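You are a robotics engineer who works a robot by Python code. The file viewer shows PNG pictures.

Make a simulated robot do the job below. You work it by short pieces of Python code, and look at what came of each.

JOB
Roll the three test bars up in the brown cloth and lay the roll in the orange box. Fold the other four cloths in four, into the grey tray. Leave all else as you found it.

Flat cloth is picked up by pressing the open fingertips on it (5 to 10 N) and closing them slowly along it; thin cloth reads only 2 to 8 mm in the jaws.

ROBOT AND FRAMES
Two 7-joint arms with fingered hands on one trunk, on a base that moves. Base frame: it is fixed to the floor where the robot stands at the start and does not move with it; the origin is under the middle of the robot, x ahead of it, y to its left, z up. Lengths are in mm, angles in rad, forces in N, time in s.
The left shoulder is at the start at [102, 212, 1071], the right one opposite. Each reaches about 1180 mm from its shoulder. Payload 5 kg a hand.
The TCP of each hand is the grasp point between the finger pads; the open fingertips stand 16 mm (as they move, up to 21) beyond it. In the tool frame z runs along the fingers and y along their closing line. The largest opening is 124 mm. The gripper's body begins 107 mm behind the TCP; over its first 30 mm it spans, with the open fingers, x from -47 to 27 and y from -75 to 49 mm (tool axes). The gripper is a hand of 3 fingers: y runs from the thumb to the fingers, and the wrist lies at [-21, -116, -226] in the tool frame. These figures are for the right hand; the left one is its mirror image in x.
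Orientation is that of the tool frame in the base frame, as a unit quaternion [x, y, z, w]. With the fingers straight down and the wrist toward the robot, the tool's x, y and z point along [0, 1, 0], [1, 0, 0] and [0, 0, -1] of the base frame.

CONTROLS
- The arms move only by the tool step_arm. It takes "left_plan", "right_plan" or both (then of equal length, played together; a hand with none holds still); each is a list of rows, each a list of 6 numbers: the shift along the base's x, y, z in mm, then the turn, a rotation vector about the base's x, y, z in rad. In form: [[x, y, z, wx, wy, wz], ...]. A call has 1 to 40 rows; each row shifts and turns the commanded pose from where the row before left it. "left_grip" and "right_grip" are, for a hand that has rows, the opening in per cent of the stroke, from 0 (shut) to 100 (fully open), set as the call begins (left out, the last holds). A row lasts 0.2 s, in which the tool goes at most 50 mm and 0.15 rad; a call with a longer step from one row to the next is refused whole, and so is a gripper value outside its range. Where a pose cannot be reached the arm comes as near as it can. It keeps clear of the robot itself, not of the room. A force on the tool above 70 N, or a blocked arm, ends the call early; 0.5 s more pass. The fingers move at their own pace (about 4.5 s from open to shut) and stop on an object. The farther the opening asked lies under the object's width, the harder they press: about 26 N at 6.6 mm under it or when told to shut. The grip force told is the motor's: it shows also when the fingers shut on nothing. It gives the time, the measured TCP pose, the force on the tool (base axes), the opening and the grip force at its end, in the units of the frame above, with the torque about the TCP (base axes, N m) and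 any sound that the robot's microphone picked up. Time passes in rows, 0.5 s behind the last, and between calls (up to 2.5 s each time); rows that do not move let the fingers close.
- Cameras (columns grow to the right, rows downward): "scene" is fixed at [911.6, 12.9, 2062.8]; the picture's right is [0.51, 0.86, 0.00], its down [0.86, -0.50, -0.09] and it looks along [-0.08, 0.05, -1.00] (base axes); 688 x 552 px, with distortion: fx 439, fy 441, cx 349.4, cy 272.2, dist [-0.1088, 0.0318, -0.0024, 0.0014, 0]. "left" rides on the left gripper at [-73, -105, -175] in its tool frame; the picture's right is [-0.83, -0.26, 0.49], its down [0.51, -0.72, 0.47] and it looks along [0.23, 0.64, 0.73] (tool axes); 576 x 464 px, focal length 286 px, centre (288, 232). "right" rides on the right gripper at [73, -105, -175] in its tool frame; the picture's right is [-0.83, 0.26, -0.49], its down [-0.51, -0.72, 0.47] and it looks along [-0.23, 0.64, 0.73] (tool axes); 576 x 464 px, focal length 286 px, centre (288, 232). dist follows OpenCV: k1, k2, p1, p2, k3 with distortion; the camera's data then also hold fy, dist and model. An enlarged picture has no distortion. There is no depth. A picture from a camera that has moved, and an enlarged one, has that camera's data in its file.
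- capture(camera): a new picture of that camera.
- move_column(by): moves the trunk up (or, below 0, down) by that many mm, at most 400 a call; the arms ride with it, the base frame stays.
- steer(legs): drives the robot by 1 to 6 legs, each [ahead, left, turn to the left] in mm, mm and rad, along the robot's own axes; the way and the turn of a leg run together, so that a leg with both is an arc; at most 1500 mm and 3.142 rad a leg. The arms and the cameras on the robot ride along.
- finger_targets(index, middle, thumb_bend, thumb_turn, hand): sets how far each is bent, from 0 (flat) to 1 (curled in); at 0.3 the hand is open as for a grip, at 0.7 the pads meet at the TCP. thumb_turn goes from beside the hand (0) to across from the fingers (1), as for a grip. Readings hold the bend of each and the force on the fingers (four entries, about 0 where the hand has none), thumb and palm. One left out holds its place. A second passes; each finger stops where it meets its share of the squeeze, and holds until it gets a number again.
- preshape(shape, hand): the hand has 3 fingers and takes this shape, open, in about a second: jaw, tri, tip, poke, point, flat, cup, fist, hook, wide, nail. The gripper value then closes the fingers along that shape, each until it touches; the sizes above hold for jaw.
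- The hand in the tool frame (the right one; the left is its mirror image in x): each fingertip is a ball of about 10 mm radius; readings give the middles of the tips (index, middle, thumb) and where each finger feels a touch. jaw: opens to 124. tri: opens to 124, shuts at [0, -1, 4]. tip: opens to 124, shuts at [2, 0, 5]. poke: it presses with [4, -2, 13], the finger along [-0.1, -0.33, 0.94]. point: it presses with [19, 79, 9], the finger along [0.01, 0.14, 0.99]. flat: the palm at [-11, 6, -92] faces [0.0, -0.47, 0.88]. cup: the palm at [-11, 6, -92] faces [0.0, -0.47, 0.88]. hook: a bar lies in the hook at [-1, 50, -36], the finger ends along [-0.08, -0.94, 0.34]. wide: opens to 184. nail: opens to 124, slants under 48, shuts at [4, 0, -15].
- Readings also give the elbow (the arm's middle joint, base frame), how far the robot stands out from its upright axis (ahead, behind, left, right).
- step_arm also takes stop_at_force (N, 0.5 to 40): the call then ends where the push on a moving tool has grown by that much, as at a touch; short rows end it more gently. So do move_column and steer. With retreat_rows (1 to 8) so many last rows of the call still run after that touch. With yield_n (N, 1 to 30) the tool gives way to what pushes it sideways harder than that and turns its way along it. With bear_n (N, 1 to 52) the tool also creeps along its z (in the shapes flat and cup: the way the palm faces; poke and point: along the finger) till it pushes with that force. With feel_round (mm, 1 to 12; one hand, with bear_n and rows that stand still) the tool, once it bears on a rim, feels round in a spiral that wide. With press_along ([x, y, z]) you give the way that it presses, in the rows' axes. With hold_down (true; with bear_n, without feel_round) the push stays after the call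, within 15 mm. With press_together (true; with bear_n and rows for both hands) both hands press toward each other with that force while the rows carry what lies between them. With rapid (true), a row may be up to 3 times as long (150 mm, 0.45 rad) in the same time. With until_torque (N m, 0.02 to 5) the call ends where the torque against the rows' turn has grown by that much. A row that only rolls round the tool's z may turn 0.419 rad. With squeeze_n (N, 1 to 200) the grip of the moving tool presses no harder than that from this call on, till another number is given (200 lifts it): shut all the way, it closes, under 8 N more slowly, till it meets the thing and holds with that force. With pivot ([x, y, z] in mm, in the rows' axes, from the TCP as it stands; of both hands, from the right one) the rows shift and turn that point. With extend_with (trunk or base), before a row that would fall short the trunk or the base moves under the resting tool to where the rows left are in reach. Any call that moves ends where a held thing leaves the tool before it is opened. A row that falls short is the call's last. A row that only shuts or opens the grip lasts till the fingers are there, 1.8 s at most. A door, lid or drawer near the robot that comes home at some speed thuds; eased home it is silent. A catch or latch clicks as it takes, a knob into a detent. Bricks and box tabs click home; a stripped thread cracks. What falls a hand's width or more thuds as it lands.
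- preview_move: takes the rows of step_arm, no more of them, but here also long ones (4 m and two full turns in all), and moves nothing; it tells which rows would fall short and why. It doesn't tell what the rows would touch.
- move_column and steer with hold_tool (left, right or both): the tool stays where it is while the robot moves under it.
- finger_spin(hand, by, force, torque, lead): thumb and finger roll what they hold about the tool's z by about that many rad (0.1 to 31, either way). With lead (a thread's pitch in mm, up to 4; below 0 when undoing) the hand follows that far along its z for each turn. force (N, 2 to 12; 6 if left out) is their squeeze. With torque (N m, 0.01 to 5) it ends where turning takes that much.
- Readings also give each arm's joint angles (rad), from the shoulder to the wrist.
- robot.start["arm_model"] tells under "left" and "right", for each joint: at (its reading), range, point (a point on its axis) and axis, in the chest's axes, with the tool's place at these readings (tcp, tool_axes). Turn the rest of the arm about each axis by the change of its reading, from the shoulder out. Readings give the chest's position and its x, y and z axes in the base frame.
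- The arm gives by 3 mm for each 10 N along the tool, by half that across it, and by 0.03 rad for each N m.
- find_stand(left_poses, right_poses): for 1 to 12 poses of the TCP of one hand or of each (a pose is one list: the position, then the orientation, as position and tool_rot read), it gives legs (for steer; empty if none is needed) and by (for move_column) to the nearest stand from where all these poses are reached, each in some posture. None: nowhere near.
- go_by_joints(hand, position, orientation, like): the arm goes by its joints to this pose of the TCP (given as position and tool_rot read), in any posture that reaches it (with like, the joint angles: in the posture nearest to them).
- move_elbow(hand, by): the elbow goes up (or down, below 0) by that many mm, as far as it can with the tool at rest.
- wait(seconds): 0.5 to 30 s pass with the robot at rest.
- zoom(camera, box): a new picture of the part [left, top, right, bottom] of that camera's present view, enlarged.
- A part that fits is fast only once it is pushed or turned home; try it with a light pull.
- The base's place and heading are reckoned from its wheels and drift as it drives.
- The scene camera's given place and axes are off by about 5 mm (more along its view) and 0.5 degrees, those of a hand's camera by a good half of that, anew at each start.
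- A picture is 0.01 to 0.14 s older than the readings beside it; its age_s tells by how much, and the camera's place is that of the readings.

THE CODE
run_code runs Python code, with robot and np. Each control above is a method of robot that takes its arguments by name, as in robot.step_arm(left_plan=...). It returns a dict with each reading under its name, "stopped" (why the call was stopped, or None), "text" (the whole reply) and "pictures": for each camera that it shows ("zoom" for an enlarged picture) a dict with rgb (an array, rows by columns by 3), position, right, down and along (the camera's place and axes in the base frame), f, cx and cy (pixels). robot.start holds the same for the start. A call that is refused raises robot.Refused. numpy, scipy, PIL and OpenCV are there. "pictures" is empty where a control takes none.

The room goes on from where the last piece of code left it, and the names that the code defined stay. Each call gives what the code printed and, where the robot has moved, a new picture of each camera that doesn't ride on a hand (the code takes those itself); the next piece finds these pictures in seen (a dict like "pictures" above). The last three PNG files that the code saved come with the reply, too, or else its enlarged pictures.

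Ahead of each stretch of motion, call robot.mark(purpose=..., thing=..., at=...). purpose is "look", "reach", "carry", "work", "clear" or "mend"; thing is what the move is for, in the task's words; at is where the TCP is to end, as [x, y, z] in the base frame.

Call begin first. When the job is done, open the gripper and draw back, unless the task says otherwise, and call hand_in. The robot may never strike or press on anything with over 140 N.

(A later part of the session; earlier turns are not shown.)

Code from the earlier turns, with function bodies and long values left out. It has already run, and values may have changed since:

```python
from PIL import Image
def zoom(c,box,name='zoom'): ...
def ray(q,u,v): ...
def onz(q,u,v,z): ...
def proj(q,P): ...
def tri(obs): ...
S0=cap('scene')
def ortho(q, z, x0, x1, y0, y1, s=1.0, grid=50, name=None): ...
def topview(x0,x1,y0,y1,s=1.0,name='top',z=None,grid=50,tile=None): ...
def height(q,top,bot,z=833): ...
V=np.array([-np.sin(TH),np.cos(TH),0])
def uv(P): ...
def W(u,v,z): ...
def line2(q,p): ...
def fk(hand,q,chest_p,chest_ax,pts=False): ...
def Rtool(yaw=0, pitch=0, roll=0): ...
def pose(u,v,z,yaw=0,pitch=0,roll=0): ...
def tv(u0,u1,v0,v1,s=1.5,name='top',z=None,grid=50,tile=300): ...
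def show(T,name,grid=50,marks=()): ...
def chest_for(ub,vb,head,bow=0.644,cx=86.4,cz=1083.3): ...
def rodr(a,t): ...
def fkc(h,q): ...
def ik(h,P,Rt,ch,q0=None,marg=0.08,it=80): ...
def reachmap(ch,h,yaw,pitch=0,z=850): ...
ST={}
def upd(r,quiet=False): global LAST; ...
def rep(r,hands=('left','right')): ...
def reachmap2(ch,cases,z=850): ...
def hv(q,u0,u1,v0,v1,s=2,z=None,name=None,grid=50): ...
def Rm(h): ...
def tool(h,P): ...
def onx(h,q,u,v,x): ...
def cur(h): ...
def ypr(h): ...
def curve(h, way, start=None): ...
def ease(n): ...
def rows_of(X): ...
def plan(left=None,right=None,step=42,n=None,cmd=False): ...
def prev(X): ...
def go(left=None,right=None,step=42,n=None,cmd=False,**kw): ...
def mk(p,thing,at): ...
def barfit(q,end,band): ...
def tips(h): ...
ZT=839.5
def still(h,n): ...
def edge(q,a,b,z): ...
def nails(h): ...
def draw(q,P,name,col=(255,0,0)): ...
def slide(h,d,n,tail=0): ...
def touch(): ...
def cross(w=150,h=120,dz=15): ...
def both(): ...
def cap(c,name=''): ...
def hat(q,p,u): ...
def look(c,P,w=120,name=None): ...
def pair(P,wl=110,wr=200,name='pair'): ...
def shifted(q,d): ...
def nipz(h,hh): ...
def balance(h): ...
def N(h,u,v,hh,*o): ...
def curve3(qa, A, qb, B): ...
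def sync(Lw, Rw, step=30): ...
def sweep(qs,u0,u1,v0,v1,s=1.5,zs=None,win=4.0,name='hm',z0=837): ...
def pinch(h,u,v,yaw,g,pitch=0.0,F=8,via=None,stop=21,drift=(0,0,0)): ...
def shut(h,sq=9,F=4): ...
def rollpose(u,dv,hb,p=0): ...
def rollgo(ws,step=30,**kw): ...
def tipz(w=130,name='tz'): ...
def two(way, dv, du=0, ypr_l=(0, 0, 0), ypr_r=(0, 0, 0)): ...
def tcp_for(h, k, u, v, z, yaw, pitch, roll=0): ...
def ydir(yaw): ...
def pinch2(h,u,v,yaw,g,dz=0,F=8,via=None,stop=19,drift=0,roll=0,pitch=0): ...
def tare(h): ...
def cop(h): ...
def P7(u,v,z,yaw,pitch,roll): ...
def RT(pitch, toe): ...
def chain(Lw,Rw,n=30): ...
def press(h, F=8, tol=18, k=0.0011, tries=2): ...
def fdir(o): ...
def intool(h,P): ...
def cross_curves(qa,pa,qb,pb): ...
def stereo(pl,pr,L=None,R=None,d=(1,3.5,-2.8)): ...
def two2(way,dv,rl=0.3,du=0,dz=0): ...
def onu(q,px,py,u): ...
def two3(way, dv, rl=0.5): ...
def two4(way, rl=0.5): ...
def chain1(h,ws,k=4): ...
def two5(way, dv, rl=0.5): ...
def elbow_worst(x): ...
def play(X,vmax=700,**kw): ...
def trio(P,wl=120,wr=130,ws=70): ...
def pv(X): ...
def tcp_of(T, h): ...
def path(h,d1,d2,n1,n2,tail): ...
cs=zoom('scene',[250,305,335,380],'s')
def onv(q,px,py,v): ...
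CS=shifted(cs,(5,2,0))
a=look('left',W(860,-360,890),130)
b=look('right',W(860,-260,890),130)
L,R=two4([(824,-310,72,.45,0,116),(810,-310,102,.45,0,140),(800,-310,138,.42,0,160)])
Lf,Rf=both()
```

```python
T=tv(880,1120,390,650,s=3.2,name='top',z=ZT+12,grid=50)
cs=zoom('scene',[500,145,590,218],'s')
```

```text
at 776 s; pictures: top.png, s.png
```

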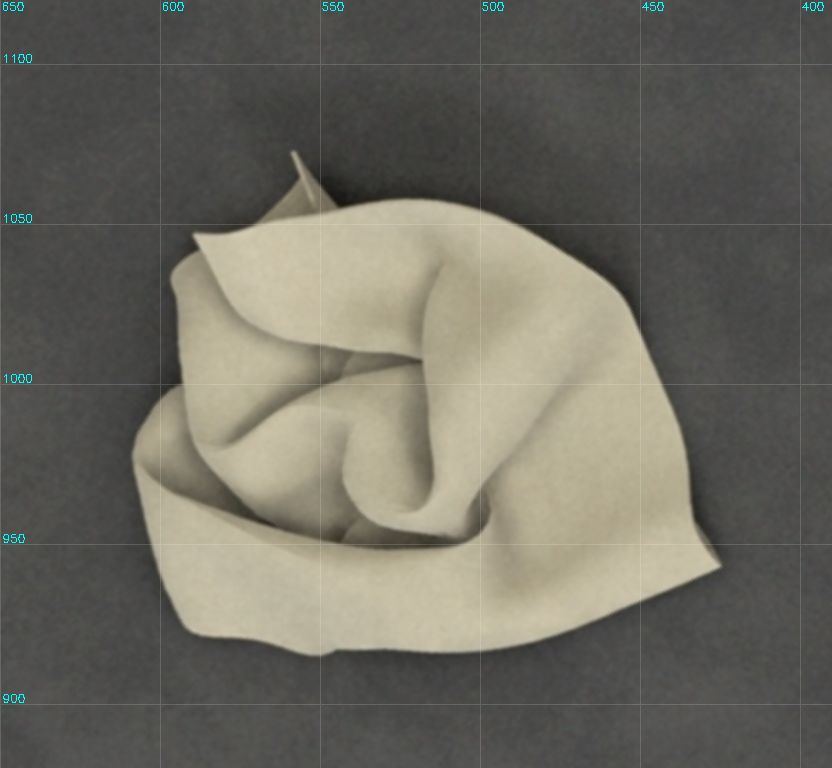

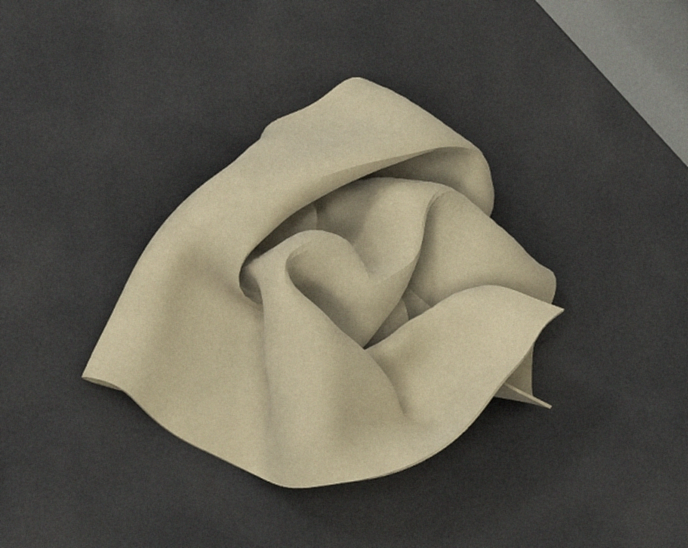

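```python
mk('reach','beige cloth corner',(948,428,860))
X=plan(left=[(805,-130,1010,0.05,0.42,-0.4),(840,130,1005,0.4,0.45,-0.2),(893,352,925,0.85,0.55,0)],
       right=[(800,-330,1010,0.05,0.4,0.6),(815,-170,1030,0.2,0.35,0.85)],step=45)
print(len(X['left']),elbow_worst(X['left']).round(),pv(X))
play(X,lg=46,rg=40)
a,b,cs=trio(W(960,450,855),wl=170,wr=70,ws=60);Image.fromarray(cs['rgb']).save('s.png');Lf,Rf=both()
```

```text
17 [337. 348. 373. 401. 429. 453. 476. 495. 513. 528. 540. 549. 554. 556. 554. 550. 548.] every row is in reach
left fingertips at the last pose, as now bent (base frame): [[831.0, 517.0, 931.0], [790.0, 479.0, 971.0], [810.0, 487.0, 910.0]]
right fingertips at the last pose, as now bent (base frame): [[848.0, -15.0, 1035.0], [839.0, -79.0, 1055.0], [814.0, -31.0, 1021.0]]
t 779.6 stopped None
  left uvz [892.5 352.5 924.4] F [ 0.2 -0.7 -0.3] gap 42.7 gf 0.0 ff [0.1, 0.0, 0.1, 0.0, 0.2, 0.0] elb [ 421.  515. 1009.]
  right uvz [ 815.  -169.1 1030.1] F [ 0.8 -2.   1.4] gap 37.8 gf 0.0 ff [0.0, 0.0, 0.0, 0.0, 0.1, 0.1] elb [ 318. -600. 1158.]
  >> ['stops so far: 1']
at 780 s; pictures: scene, pair.png, s.png, both.png
```

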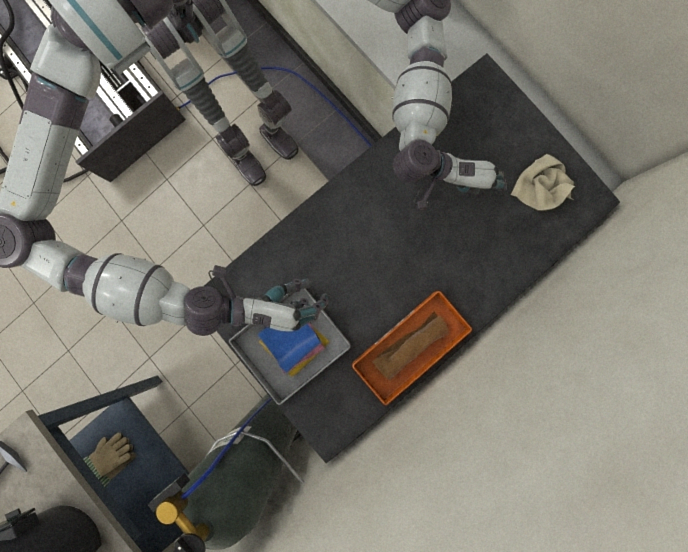

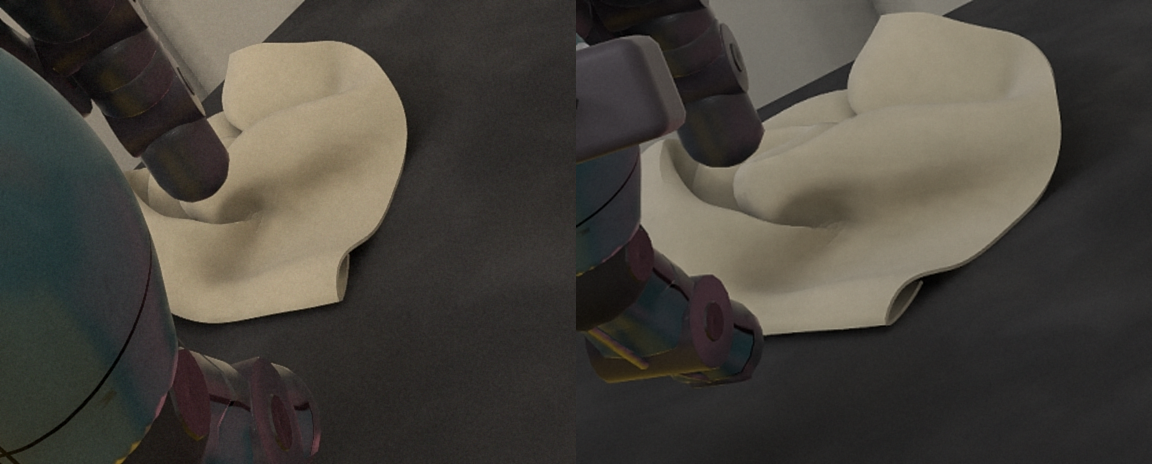

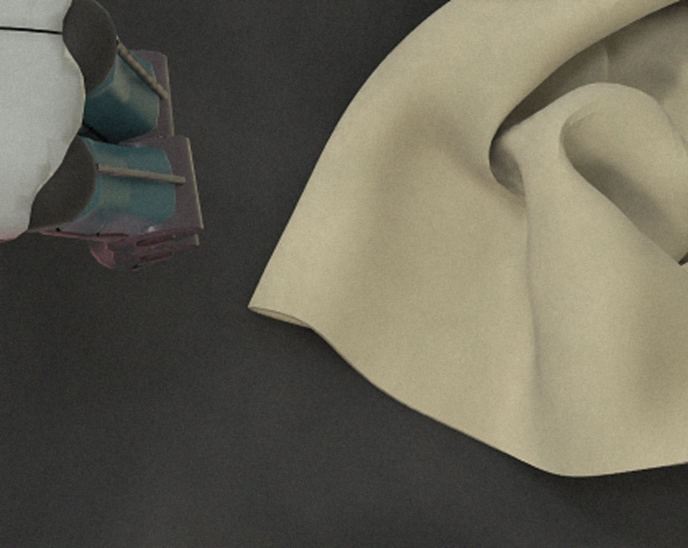

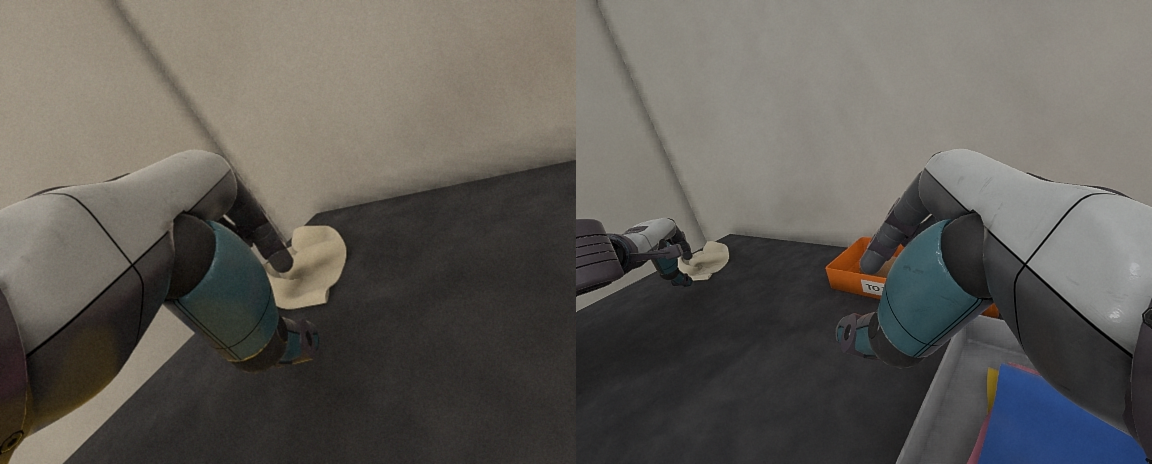

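```python
P,e=tri([(a,230,54),(b,305,15)]);print(uv(P),e)
a,b,cs=trio(W(1045,550,880),wl=80,wr=50,ws=50);Image.fromarray(cs['rgb']).save('s.png')
```

```text
[1026.697  531.111  891.311] [0.3, 0.3]
at 780 s; pictures: pair.png, s.png
```

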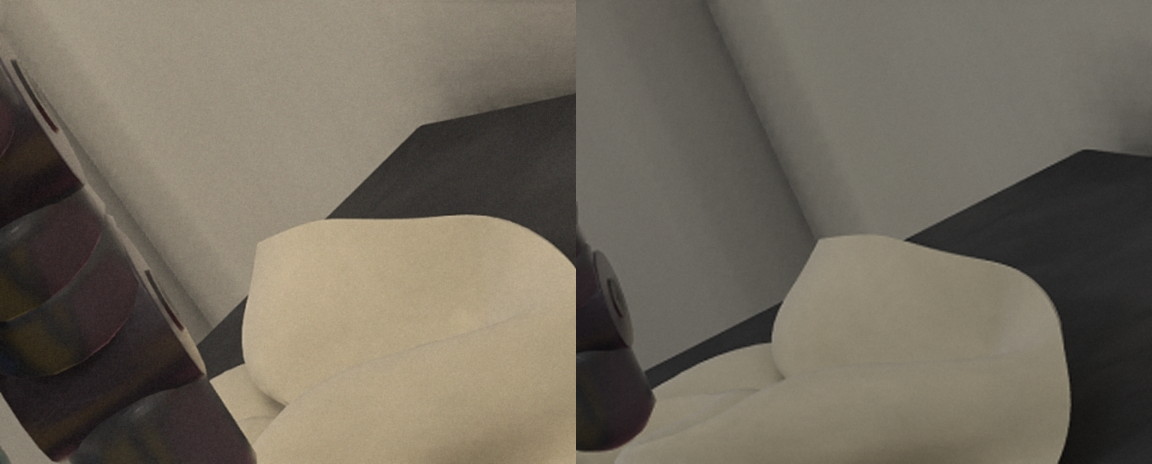

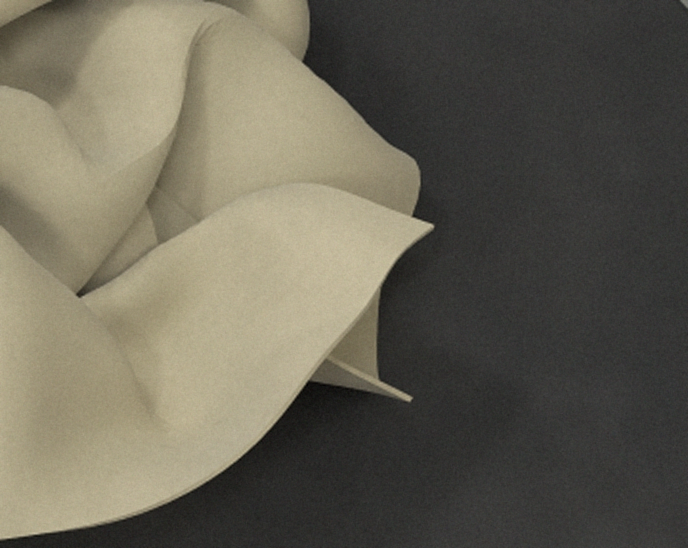

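```python
P,e=tri([(a,258,243),(b,243,240),(cs,433,228)]);print('B',uv(P),e)
hem_s=[(433,228),(400,258),(378,290),(330,355),(290,410),(250,460),(200,495),(130,518),(0,538)]
for p,e in cross_curves(a,[(290,228),(325,218),(400,217),(470,215),(520,228),(570,262)],cs,hem_s): print('hem',uv(p).round(),e)
ed_s=[(433,228),(380,205),(320,186),(280,185),(240,200),(190,230),(130,262),(80,295)]
for p,e in cross_curves(a,[(250,290),(243,340),(250,378),(283,405)],cs,ed_s): print('edge',uv(p).round(),e)
a3,b3,cs3=trio(W(985,510,865),wl=130,wr=70,ws=80);Image.fromarray(cs3['rgb']).save('s.png')
for z in (840,860,880): print(z,uv(onz(cs,411,400,z)).round())
```

```text
B [1048.834  576.206  876.029] [2.2, 2.6, 0.5]
hem [1051.  558.  879.] [0.0, 0.0]
hem [1053.  547.  879.] [0.0, 0.0]
hem [1058.  529.  873.] [0.1, 0.1]
hem [1062.  512.  869.] [0.0, 0.0]
hem [1058.  493.  867.] [0.0, 0.0]
hem [1040.  461.  870.] [0.0, 0.0]
edge [1043.  578.  868.] [0.0, 0.0]
edge [1033.  576.  861.] [0.0, 0.0]
edge [1030.  579.  852.] [0.0, 0.0]
edge [1041.  595.  834.] [0.0, 0.0]
840 [1079.  567.  840.]
860 [1077.  556.  860.]
880 [1074.  544.  880.]
at 780 s; pictures: pair.png, s.png
```

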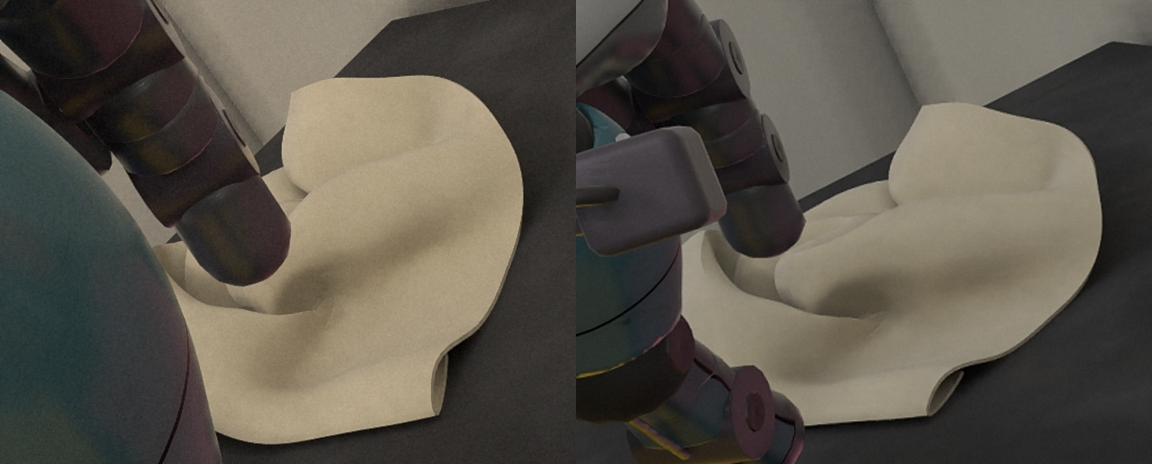

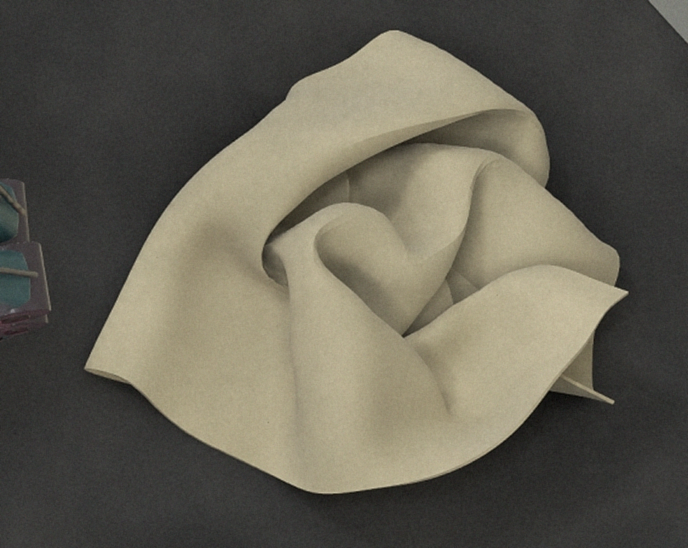

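```python
for yaw,p in [(0.15,0.0),(0.15,-0.12),(0.15,-0.25),(0.3,-0.12),(0.15,0.15)]:
    X=plan(left=[(980,480,945,0.5,0.25,0),(1040,562,915,yaw,p,0),(1042,565,870,yaw,p,0)],step=40)
    print(yaw,p,len(X['left']),elbow_worst(X['left']).max().round(),pv(X)[:330])
T=tv(980,1200,470,760,s=2.4,name='top',z=ZT+2,grid=50)
```

```text
0.15 0.0 12 607.0 every row is in reach
left fingertips at the last pose, as now bent (base frame): [[960.0, 745.0, 866.0], [921.0, 747.0, 927.0], [897.0, 725.0, 866.0]]
0.15 -0.12 13 607.0 every row is in reach
left fingertips at the last pose, as now bent (base frame): [[959.0, 745.0, 862.0], [928.0, 749.0, 928.0], [897.0, 725.0, 870.0]]
0.15 -0.25 14 607.0 left hand would fall short: row 11, 12 (row 11: the arm is stretched; short by 6.0 mm and 0.017 rad; the last pose is in reach with the trunk moved by -50.0 mm; with extend_with the robot looks for a place from which the rows are in reach)
left fingertips at the last pose, as now bent (base frame): [[958.0, 745.0, 858.0], [934.0
0.3 -0.12 12 607.0 every row is in reach
left fingertips at the last pose, as now bent (base frame): [[957.0, 749.0, 862.0], [926.0, 749.0, 928.0], [899.0, 720.0, 870.0]]
0.15 0.15 11 608.0 every row is in reach
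left fingertips at the last pose, as now bent (base frame): [[960.0, 745.0, 870.0], [913.0, 744.0, 926.0], [898.0, 725.0, 861.0]]
at 780 s; pictures: scene, top.png
```

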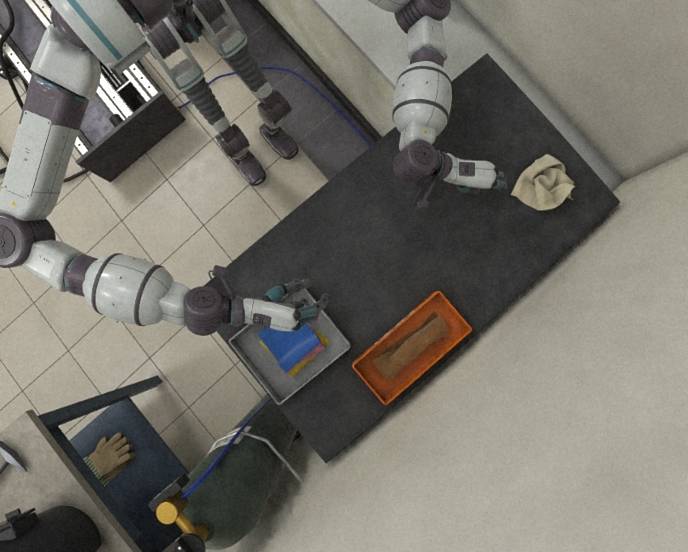

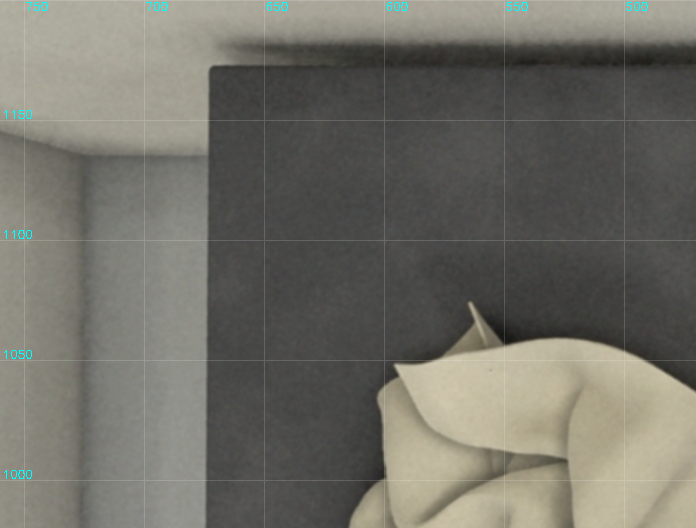

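```python
mk('reach','beige cloth corner',(1042,563,872))
X=plan(left=[(975,470,945,0.5,0.25,0),(1030,550,930,0.2,-0.05,0),(1040,562,915,0.15,-0.1,0)],step=40)
play(X,lg=28)
a,b,cs=trio(W(1045,560,875),wl=110,wr=45,ws=50);Image.fromarray(cs['rgb']).save('s.png');print(ST['left_fingertips'])
```

```text
t 782.1 stopped None
  left uvz [1040.7  561.6  915.8] F [-0.  -0.8  0.2] gap 28.9 gf 0.0 ff [0.0, 0.0, 0.0, 0.1, 0.0, 0.1] elb [ 508.  497. 1143.]
  >> ['stops so far: 1']
[[-1.7, 23.3, 4.7], [13.4, -4.4, -56.9], [-0.2, -24.6, 2.8]]
at 782 s; pictures: scene, pair.png, s.png
```

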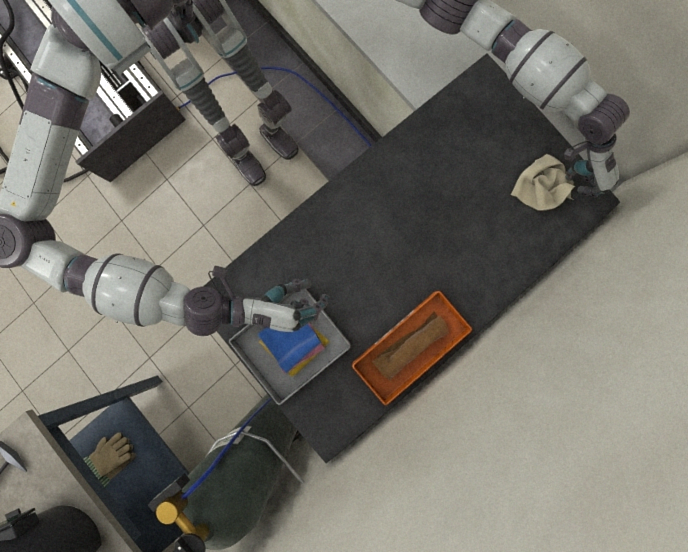

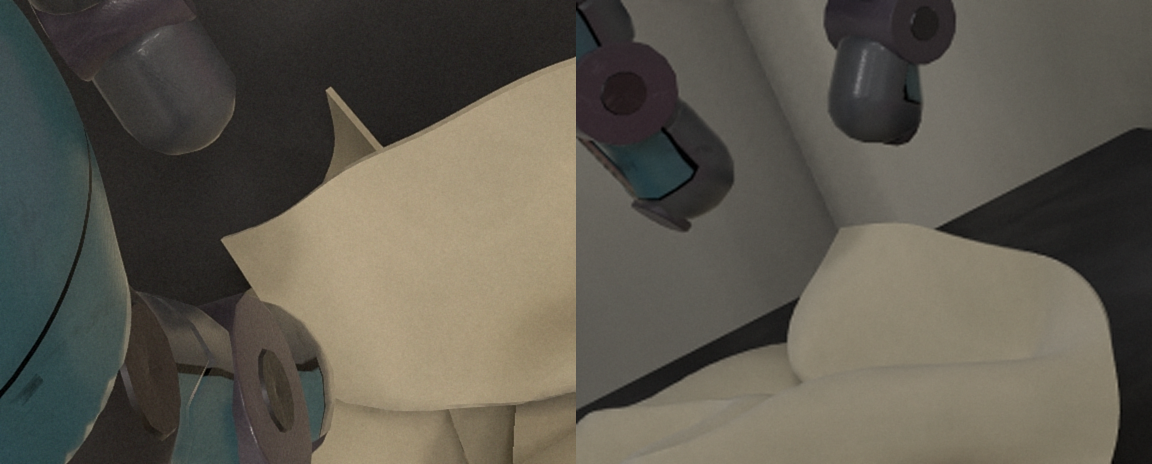

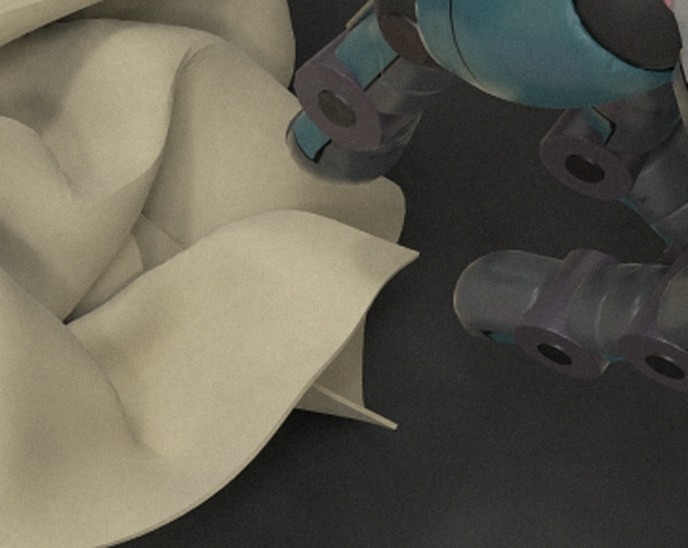

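```python
def T3(o):
    P,e=tri(o);return uv(P).round(1),e
print('B',T3([(a,222,240),(b,265,228),(cs,418,255)]),T3([(a,222,240),(b,265,228)]))
print('C',T3([(a,330,88),(cs,396,427)]))
print('index',T3([(a,180,98),(b,299,100),(cs,495,292)]),'thumb',T3([(b,112,172),(cs,335,140)]))
print('told',[ (cur('left')[0]+uv((Rm('left')@np.array(t)))).round(1) for t in ST['left_fingertips']])
hem_s=[(418,255),(385,282),(365,315),(315,383),(275,435),(235,485),(185,520),(110,546)]
for p,e in cross_curves(a,[(260,223),(300,202),(340,175),(383,150),(440,122),(500,90)],cs,hem_s): print('hem',uv(p).round(),e)
ed_s=[(418,255),(365,232),(305,212),(265,213),(225,228),(175,258),(115,290),(65,322)]
for p,e in cross_curves(a,[(240,268),(252,288),(340,400),(390,410),(450,408),(520,402)],cs,ed_s): print('edge',uv(p).round(),e)
```

```text
B (array([1047.4,  573.4,  877.5]), [2.3, 2.1, 2.3]) (array([1045.7,  570.9,  878.4]), [1.5, 1.5])
C (array([1075.1,  553. ,  861. ]), [2.0, 2.0])
index (array([1061.4,  564. ,  904.3]), [2.1, 1.3, 2.0]) thumb (array([1015.2,  560.4,  908.5]), [0.3, 0.3])
told [array([1063.4,  563.3,  908.8]), array([1039.8,  575.2,  972.8]), array([1016.2,  557.7,  915.4])]
hem [1051.  567.  870.] [0.0, 0.0]
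hem [1054.  560.  865.] [0.1, 0.1]
hem [1055.  552.  867.] [0.0, 0.0]
hem [1057.  543.  866.] [0.1, 0.1]
hem [1060.  534.  861.] [0.0, 0.0]
hem [1063.  523.  860.] [0.0, 0.0]
edge [1038.  564.  888.] [0.0, 0.0]
edge [1036.  564.  886.] [0.1, 0.1]
edge [1021.  563.  861.] [0.0, 0.0]
edge [1019.  557.  854.] [0.0, 0.0]
edge [1017.  549.  850.] [0.0, 0.0]
edge [1015.  537.  851.] [0.0, 0.0]
at 782 s; pictures: none, as the robot has not moved
```

```python
go(left=[(1045,561,900,0.15,-0.1,0),(1045,560,873,0.15,-0.1,0)],step=14)
a,b,cs=trio(W(1045,560,875),wl=110,wr=45,ws=50);Image.fromarray(cs['rgb']).save('s.png');print(ST['left_fingertips'])
```

```text
t 783.4 stopped None
  left uvz [1044.8  559.8  872.4] F [ 0.1 -0.7  0. ] gap 28.9 gf 0.0 ff [0.1, 0.0, 0.1, 0.0, 0.0, 0.0] elb [ 516.  479. 1132.]
  >> ['stops so far: 1']
[[-1.7, 23.3, 4.7], [13.4, -4.4, -56.9], [-0.2, -24.6, 2.8]]
at 783 s; pictures: scene, pair.png, s.png
```

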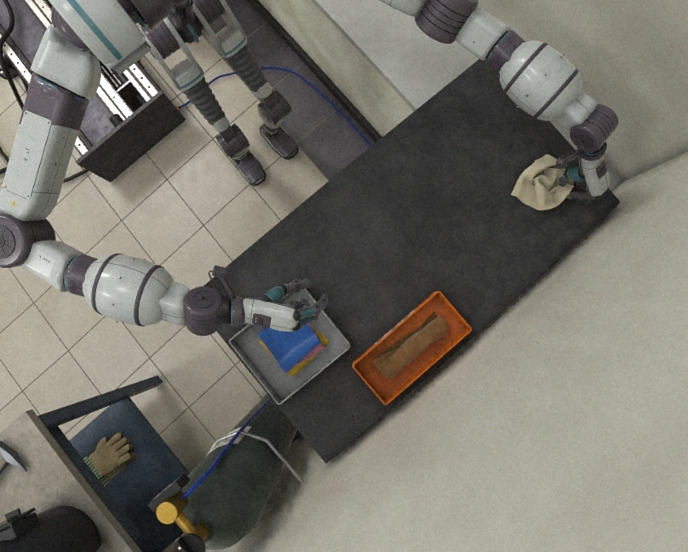

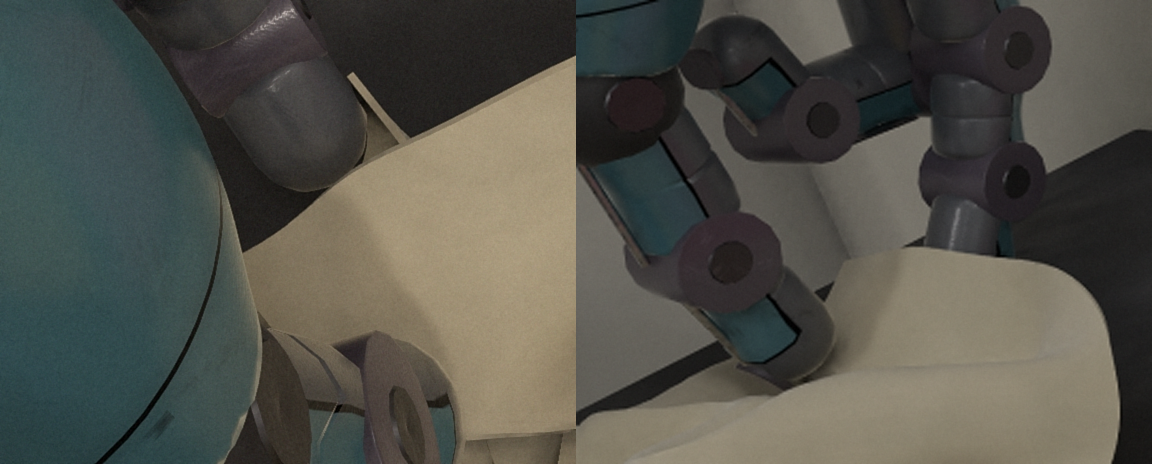

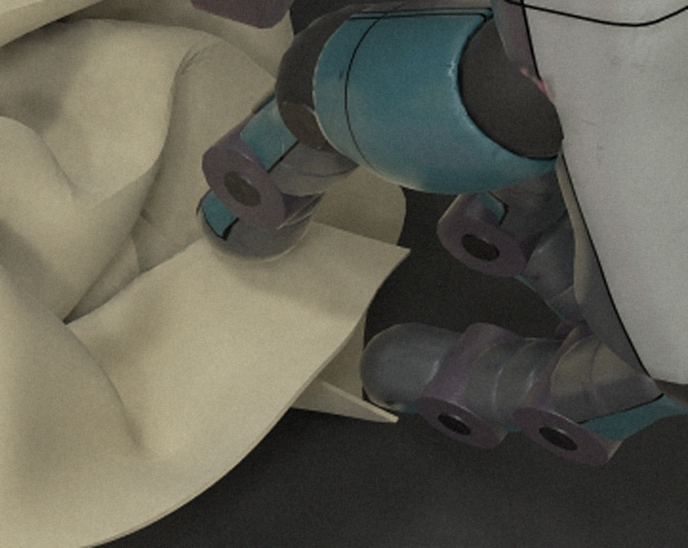

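```python
play({'left':slide('left',[-6,0,0],4,4)},lg=0,squeeze_n=10)
a,b,cs=trio(W(1042,560,875),wl=110,wr=45,ws=50);Image.fromarray(cs['rgb']).save('s.png');print(ST['left_fingertips'])
```

```text
t 785.5 stopped None
  left uvz [1038.8  559.6  872.9] F [ 0.6 -0.3  0.2] gap 0.0 gf 9.7 ff [0.0, 0.1, 0.1, 0.0, 0.0, 0.0] elb [ 507.  490. 1125.]
  >> ['stops so far: 1']
[[-3.4, 8.3, 6.5], [12.7, -4.8, -60.6], [-0.1, -12.2, 4.3]]
at 786 s; pictures: scene, pair.png, s.png
```

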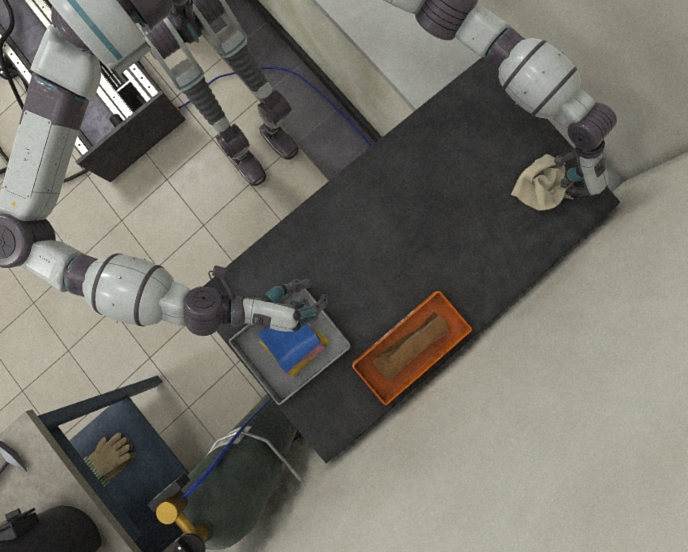

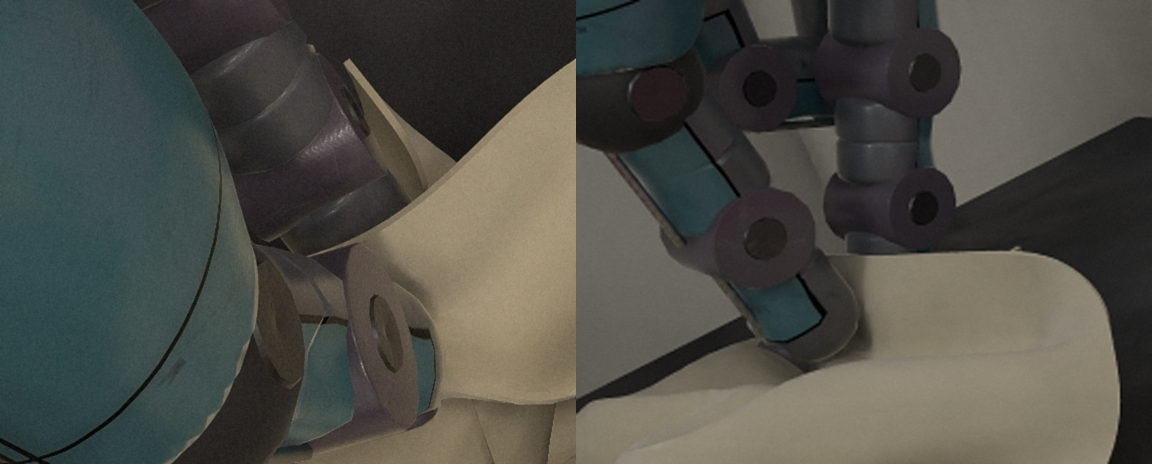

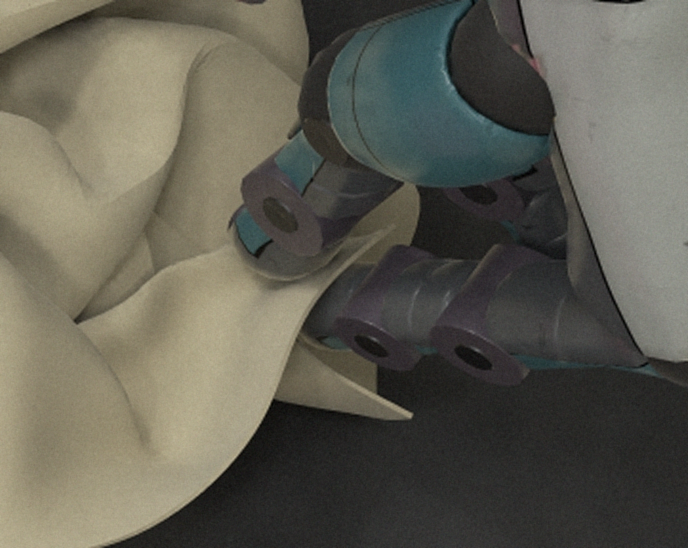

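```python
mk('carry','beige cloth',(830,40,1205))
X=plan(left=[(1030,545,940,0.15,-0.03,0),(985,470,1080,0.12,0.15,-0.15),(900,290,1190,0.05,0.3,-0.35),(830,40,1207,0,0.35,-0.45)],step=40)
print(len(X['left']),elbow_worst(X['left']).round())
play(X,hold=3)
Lf,Rf=both()
```

```text
21 [511. 524. 549. 571. 591. 608. 622. 633. 641. 646. 650. 651. 650. 646. 640. 631. 619. 604. 586. 568. 561.]
t 791.4 stopped None
  left uvz [ 829.6   39.7 1207.3] F [ 0.2 -0.4 -0.3] gap 0.0 gf 9.7 ff [0.0, 0.0, 0.0, 0.1, 0.0, 0.1] elb [ 499.  487. 1101.]
  >> ['stops so far: 1']
at 792 s; pictures: scene, both.png
```

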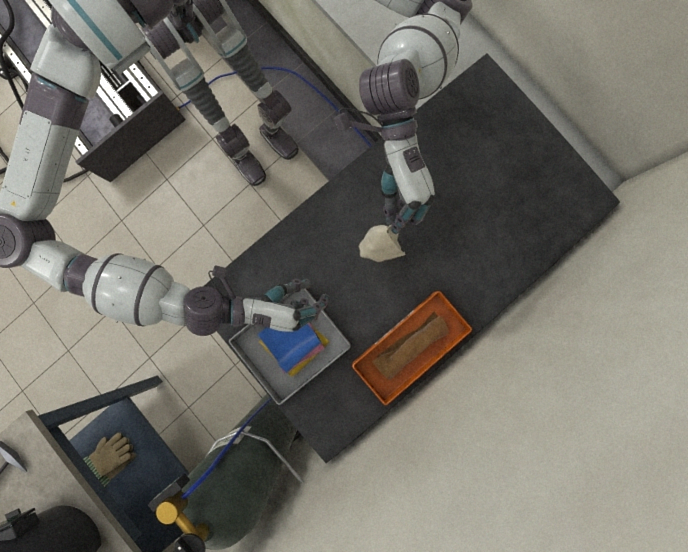

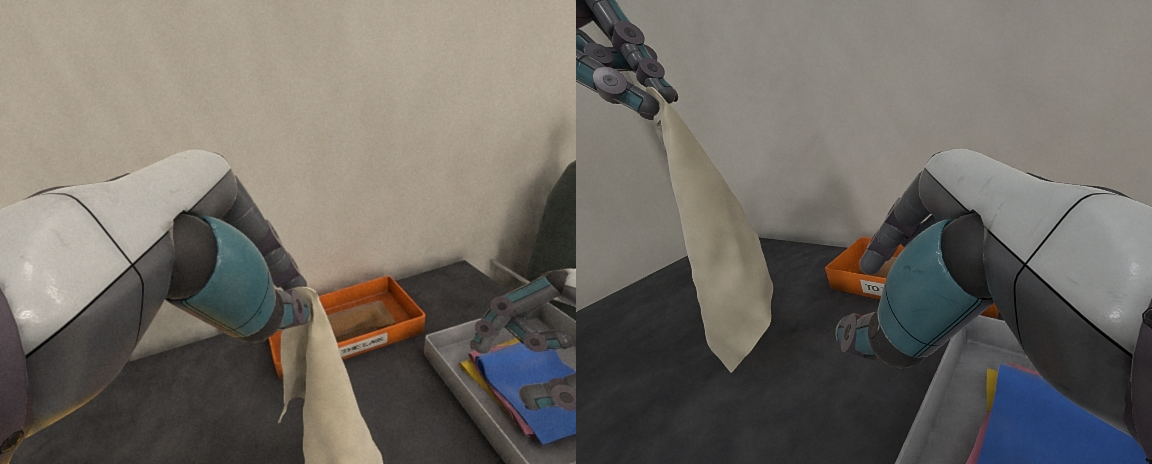

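```python
a=zoom('left',[230,270,430,464],None);b=zoom('right',[0,70,330,390],None)
Image.fromarray(np.hstack([a['rgb'],b['rgb']])).save('pair.png')
cs=shifted(zoom('scene',[345,205,430,275],'s'),(5,2,0))
c=look('right',W(830,40,1195),70,'g')
```

```text
at 796 s; pictures: pair.png, s.png, g.png
```

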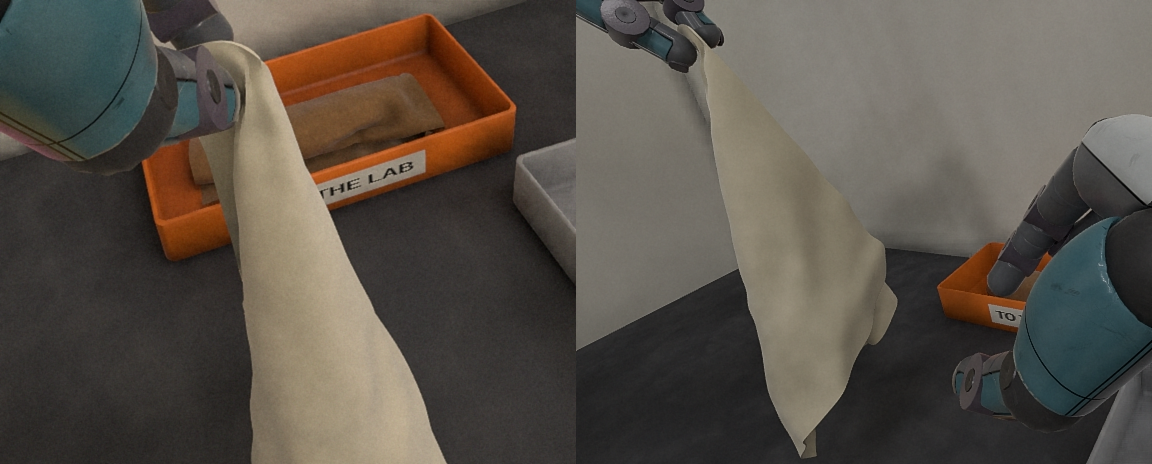

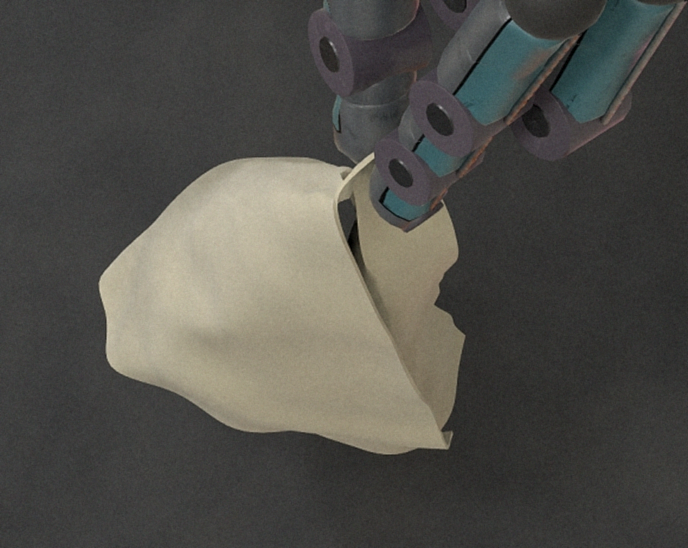

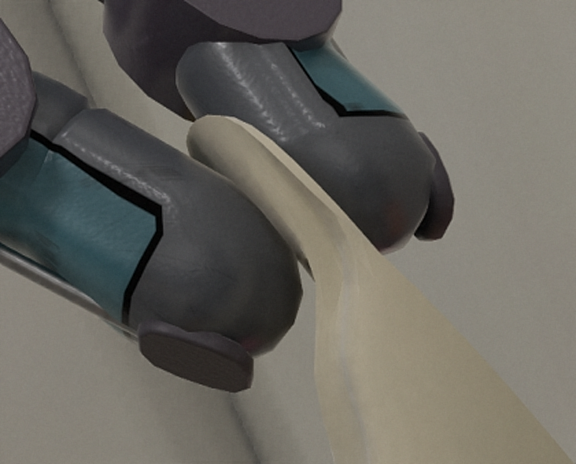

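```python
a=zoom('left',[200,270,440,464],None);b=zoom('right',[0,70,400,392],None)
Image.fromarray(np.hstack([a['rgb'],b['rgb']])).save('pair.png')
cs=shifted(zoom('scene',[345,205,430,275],'s'),(5,2,0))
```

```text
at 799 s; pictures: pair.png, s.png
```

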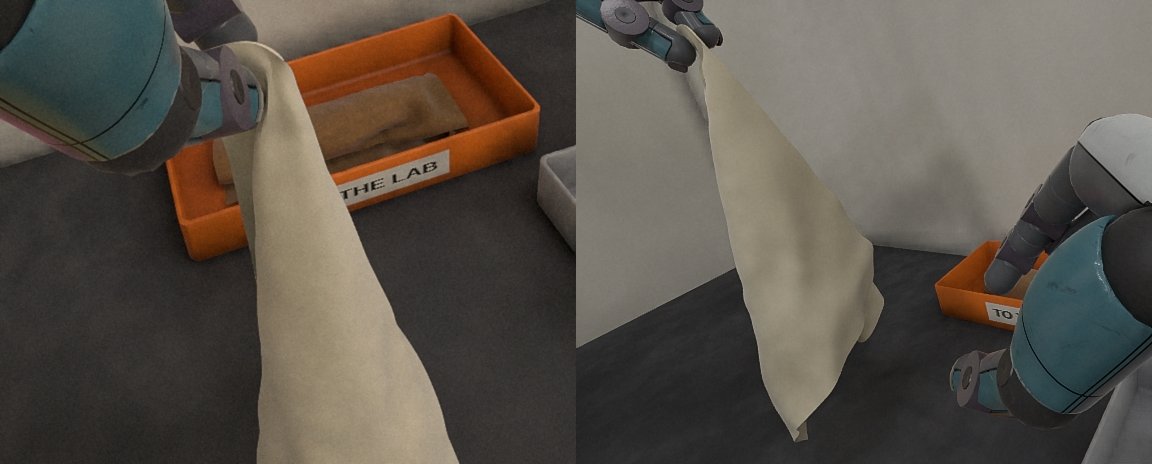

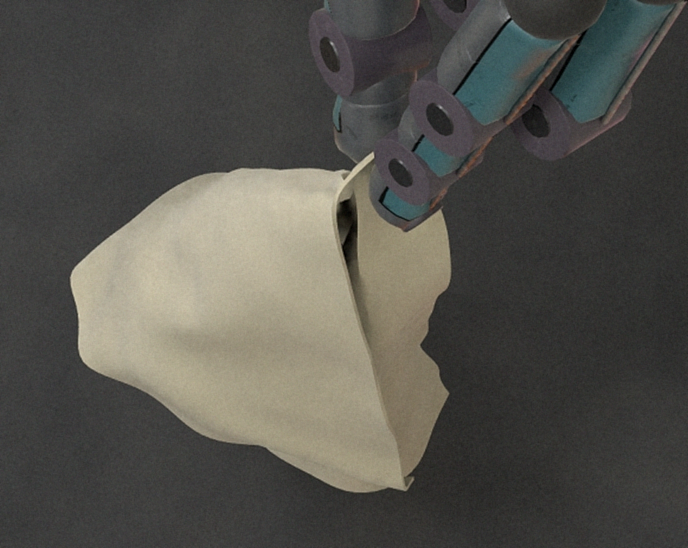

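```python
mk('work','beige cloth',(785,50,1207))
X=plan(left=[(785,50,1207,-1.25,0.35,-0.4)],step=28)
print(len(X['left']),elbow_worst(X['left']).round(),pv(X)[:200])
X2=plan(right=[(810,-60,1015,0.35,0,1.5),(800,-10,1015,0.35,0,1.5)]);print(pv(X2)[:200])
X2=plan(right=[(830,-60,1015,0.6,0,1.5),(810,-10,1015,0.6,0,1.5)]);print(pv(X2)[:200])
```

```text
18 [561. 564. 570. 576. 580. 583. 585. 585. 584. 583. 579. 575. 570. 564. 556. 548. 541. 538.] every row is in reach
left fingertips at the last pose, as now bent (base frame): [[762.0, 177.0, 1205.0], [788.0, 226.0, 1262.0], [760.0, 195.0, 1199.0]]
every row is in reach
right fingertips at the last pose, as now bent (base frame): [[812.0, 147.0, 1016.0], [815.0, 76.0, 1006.0], [762.0, 116.0, 1015.0]]
every row is in reach
right fingertips at the last pose, as now bent (base frame): [[816.0, 154.0, 1016.0], [837.0, 86.0, 1006.0], [775.0, 112.0, 1015.0]]
at 800 s; pictures: scene
```

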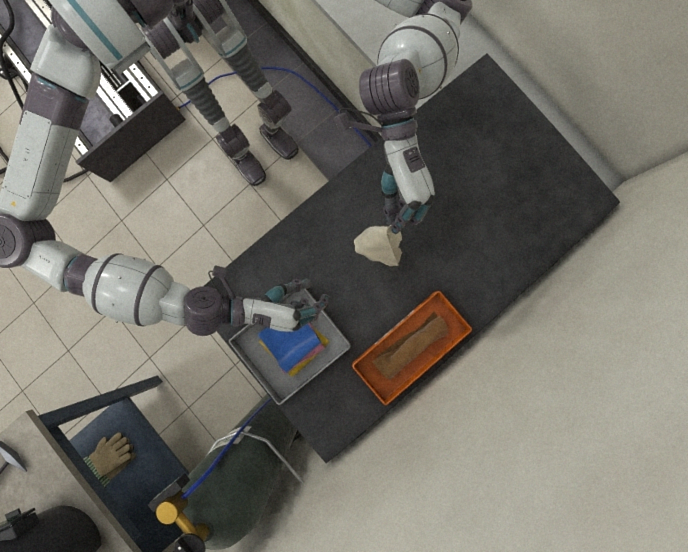

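```python
play(X,hold=4)
def views():
    global a,b,cs
    a=zoom('left',[200,270,440,464],None);b=zoom('right',[0,70,400,392],None)
    Image.fromarray(np.hstack([a['rgb'],b['rgb']])).save('pair.png')
    p=proj(S0,W(*(cur('left')[0]-[5,2,130])))[0]
    cs=shifted(zoom('scene',[p[0]-45,p[1]-36,p[0]+45,p[1]+36],'s'),(5,2,0))
views()
```

```text
t 806.9 stopped None
  left uvz [ 785.    51.  1206.7] F [ 0.1 -0.7  0.1] gap 0.0 gf 10.1 ff [0.0, 0.0, 0.0, 0.1, 0.1, 0.0] elb [ 521.  457. 1112.]
  >> ['stops so far: 1']
at 808 s; pictures: scene, pair.png, s.png
```

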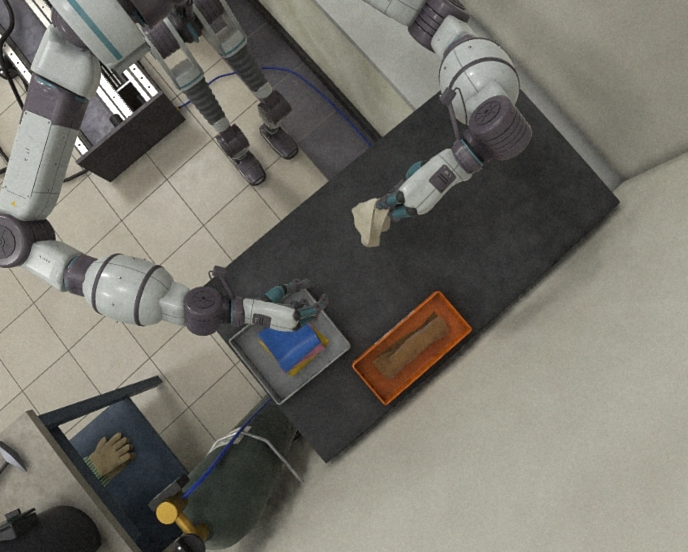

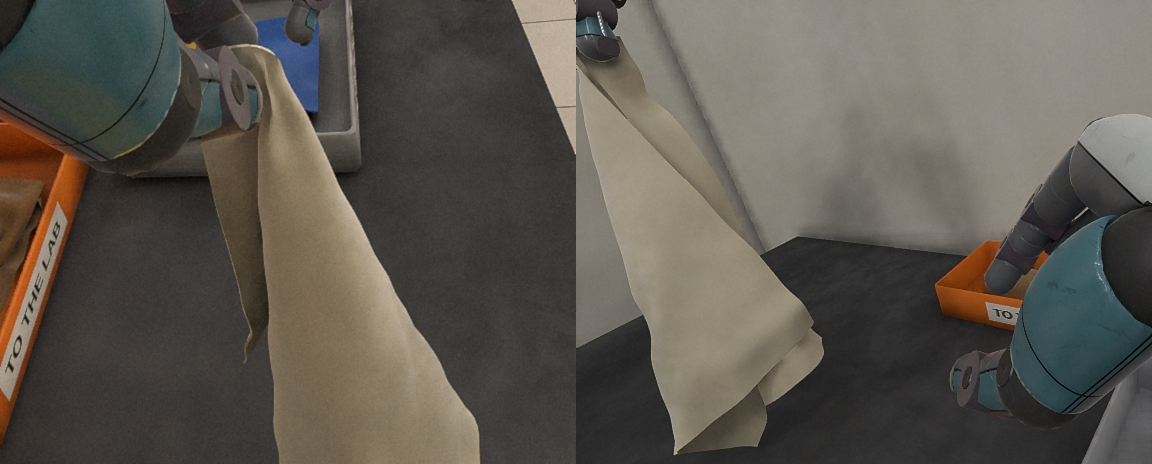

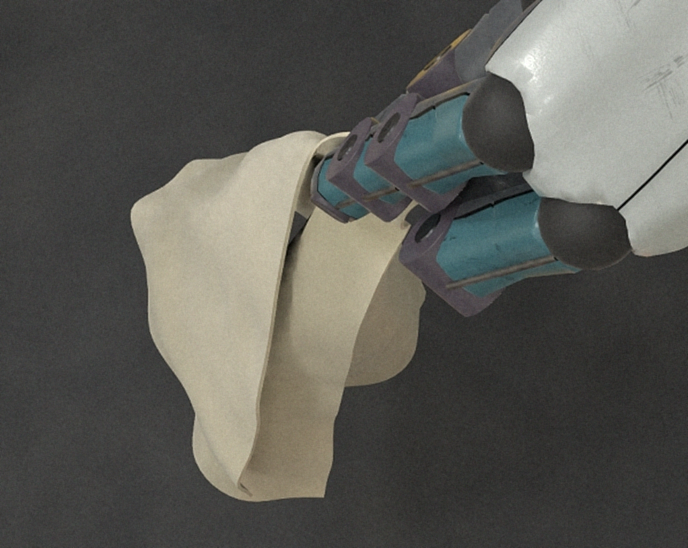

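```python
upd(robot.wait(seconds=4),True)
a,b,cs=trio(W(825,0,1000),wl=150,wr=190,ws=60);Image.fromarray(cs['rgb']).save('s.png')
```

```text
at 816 s; pictures: scene, pair.png, s.png
```

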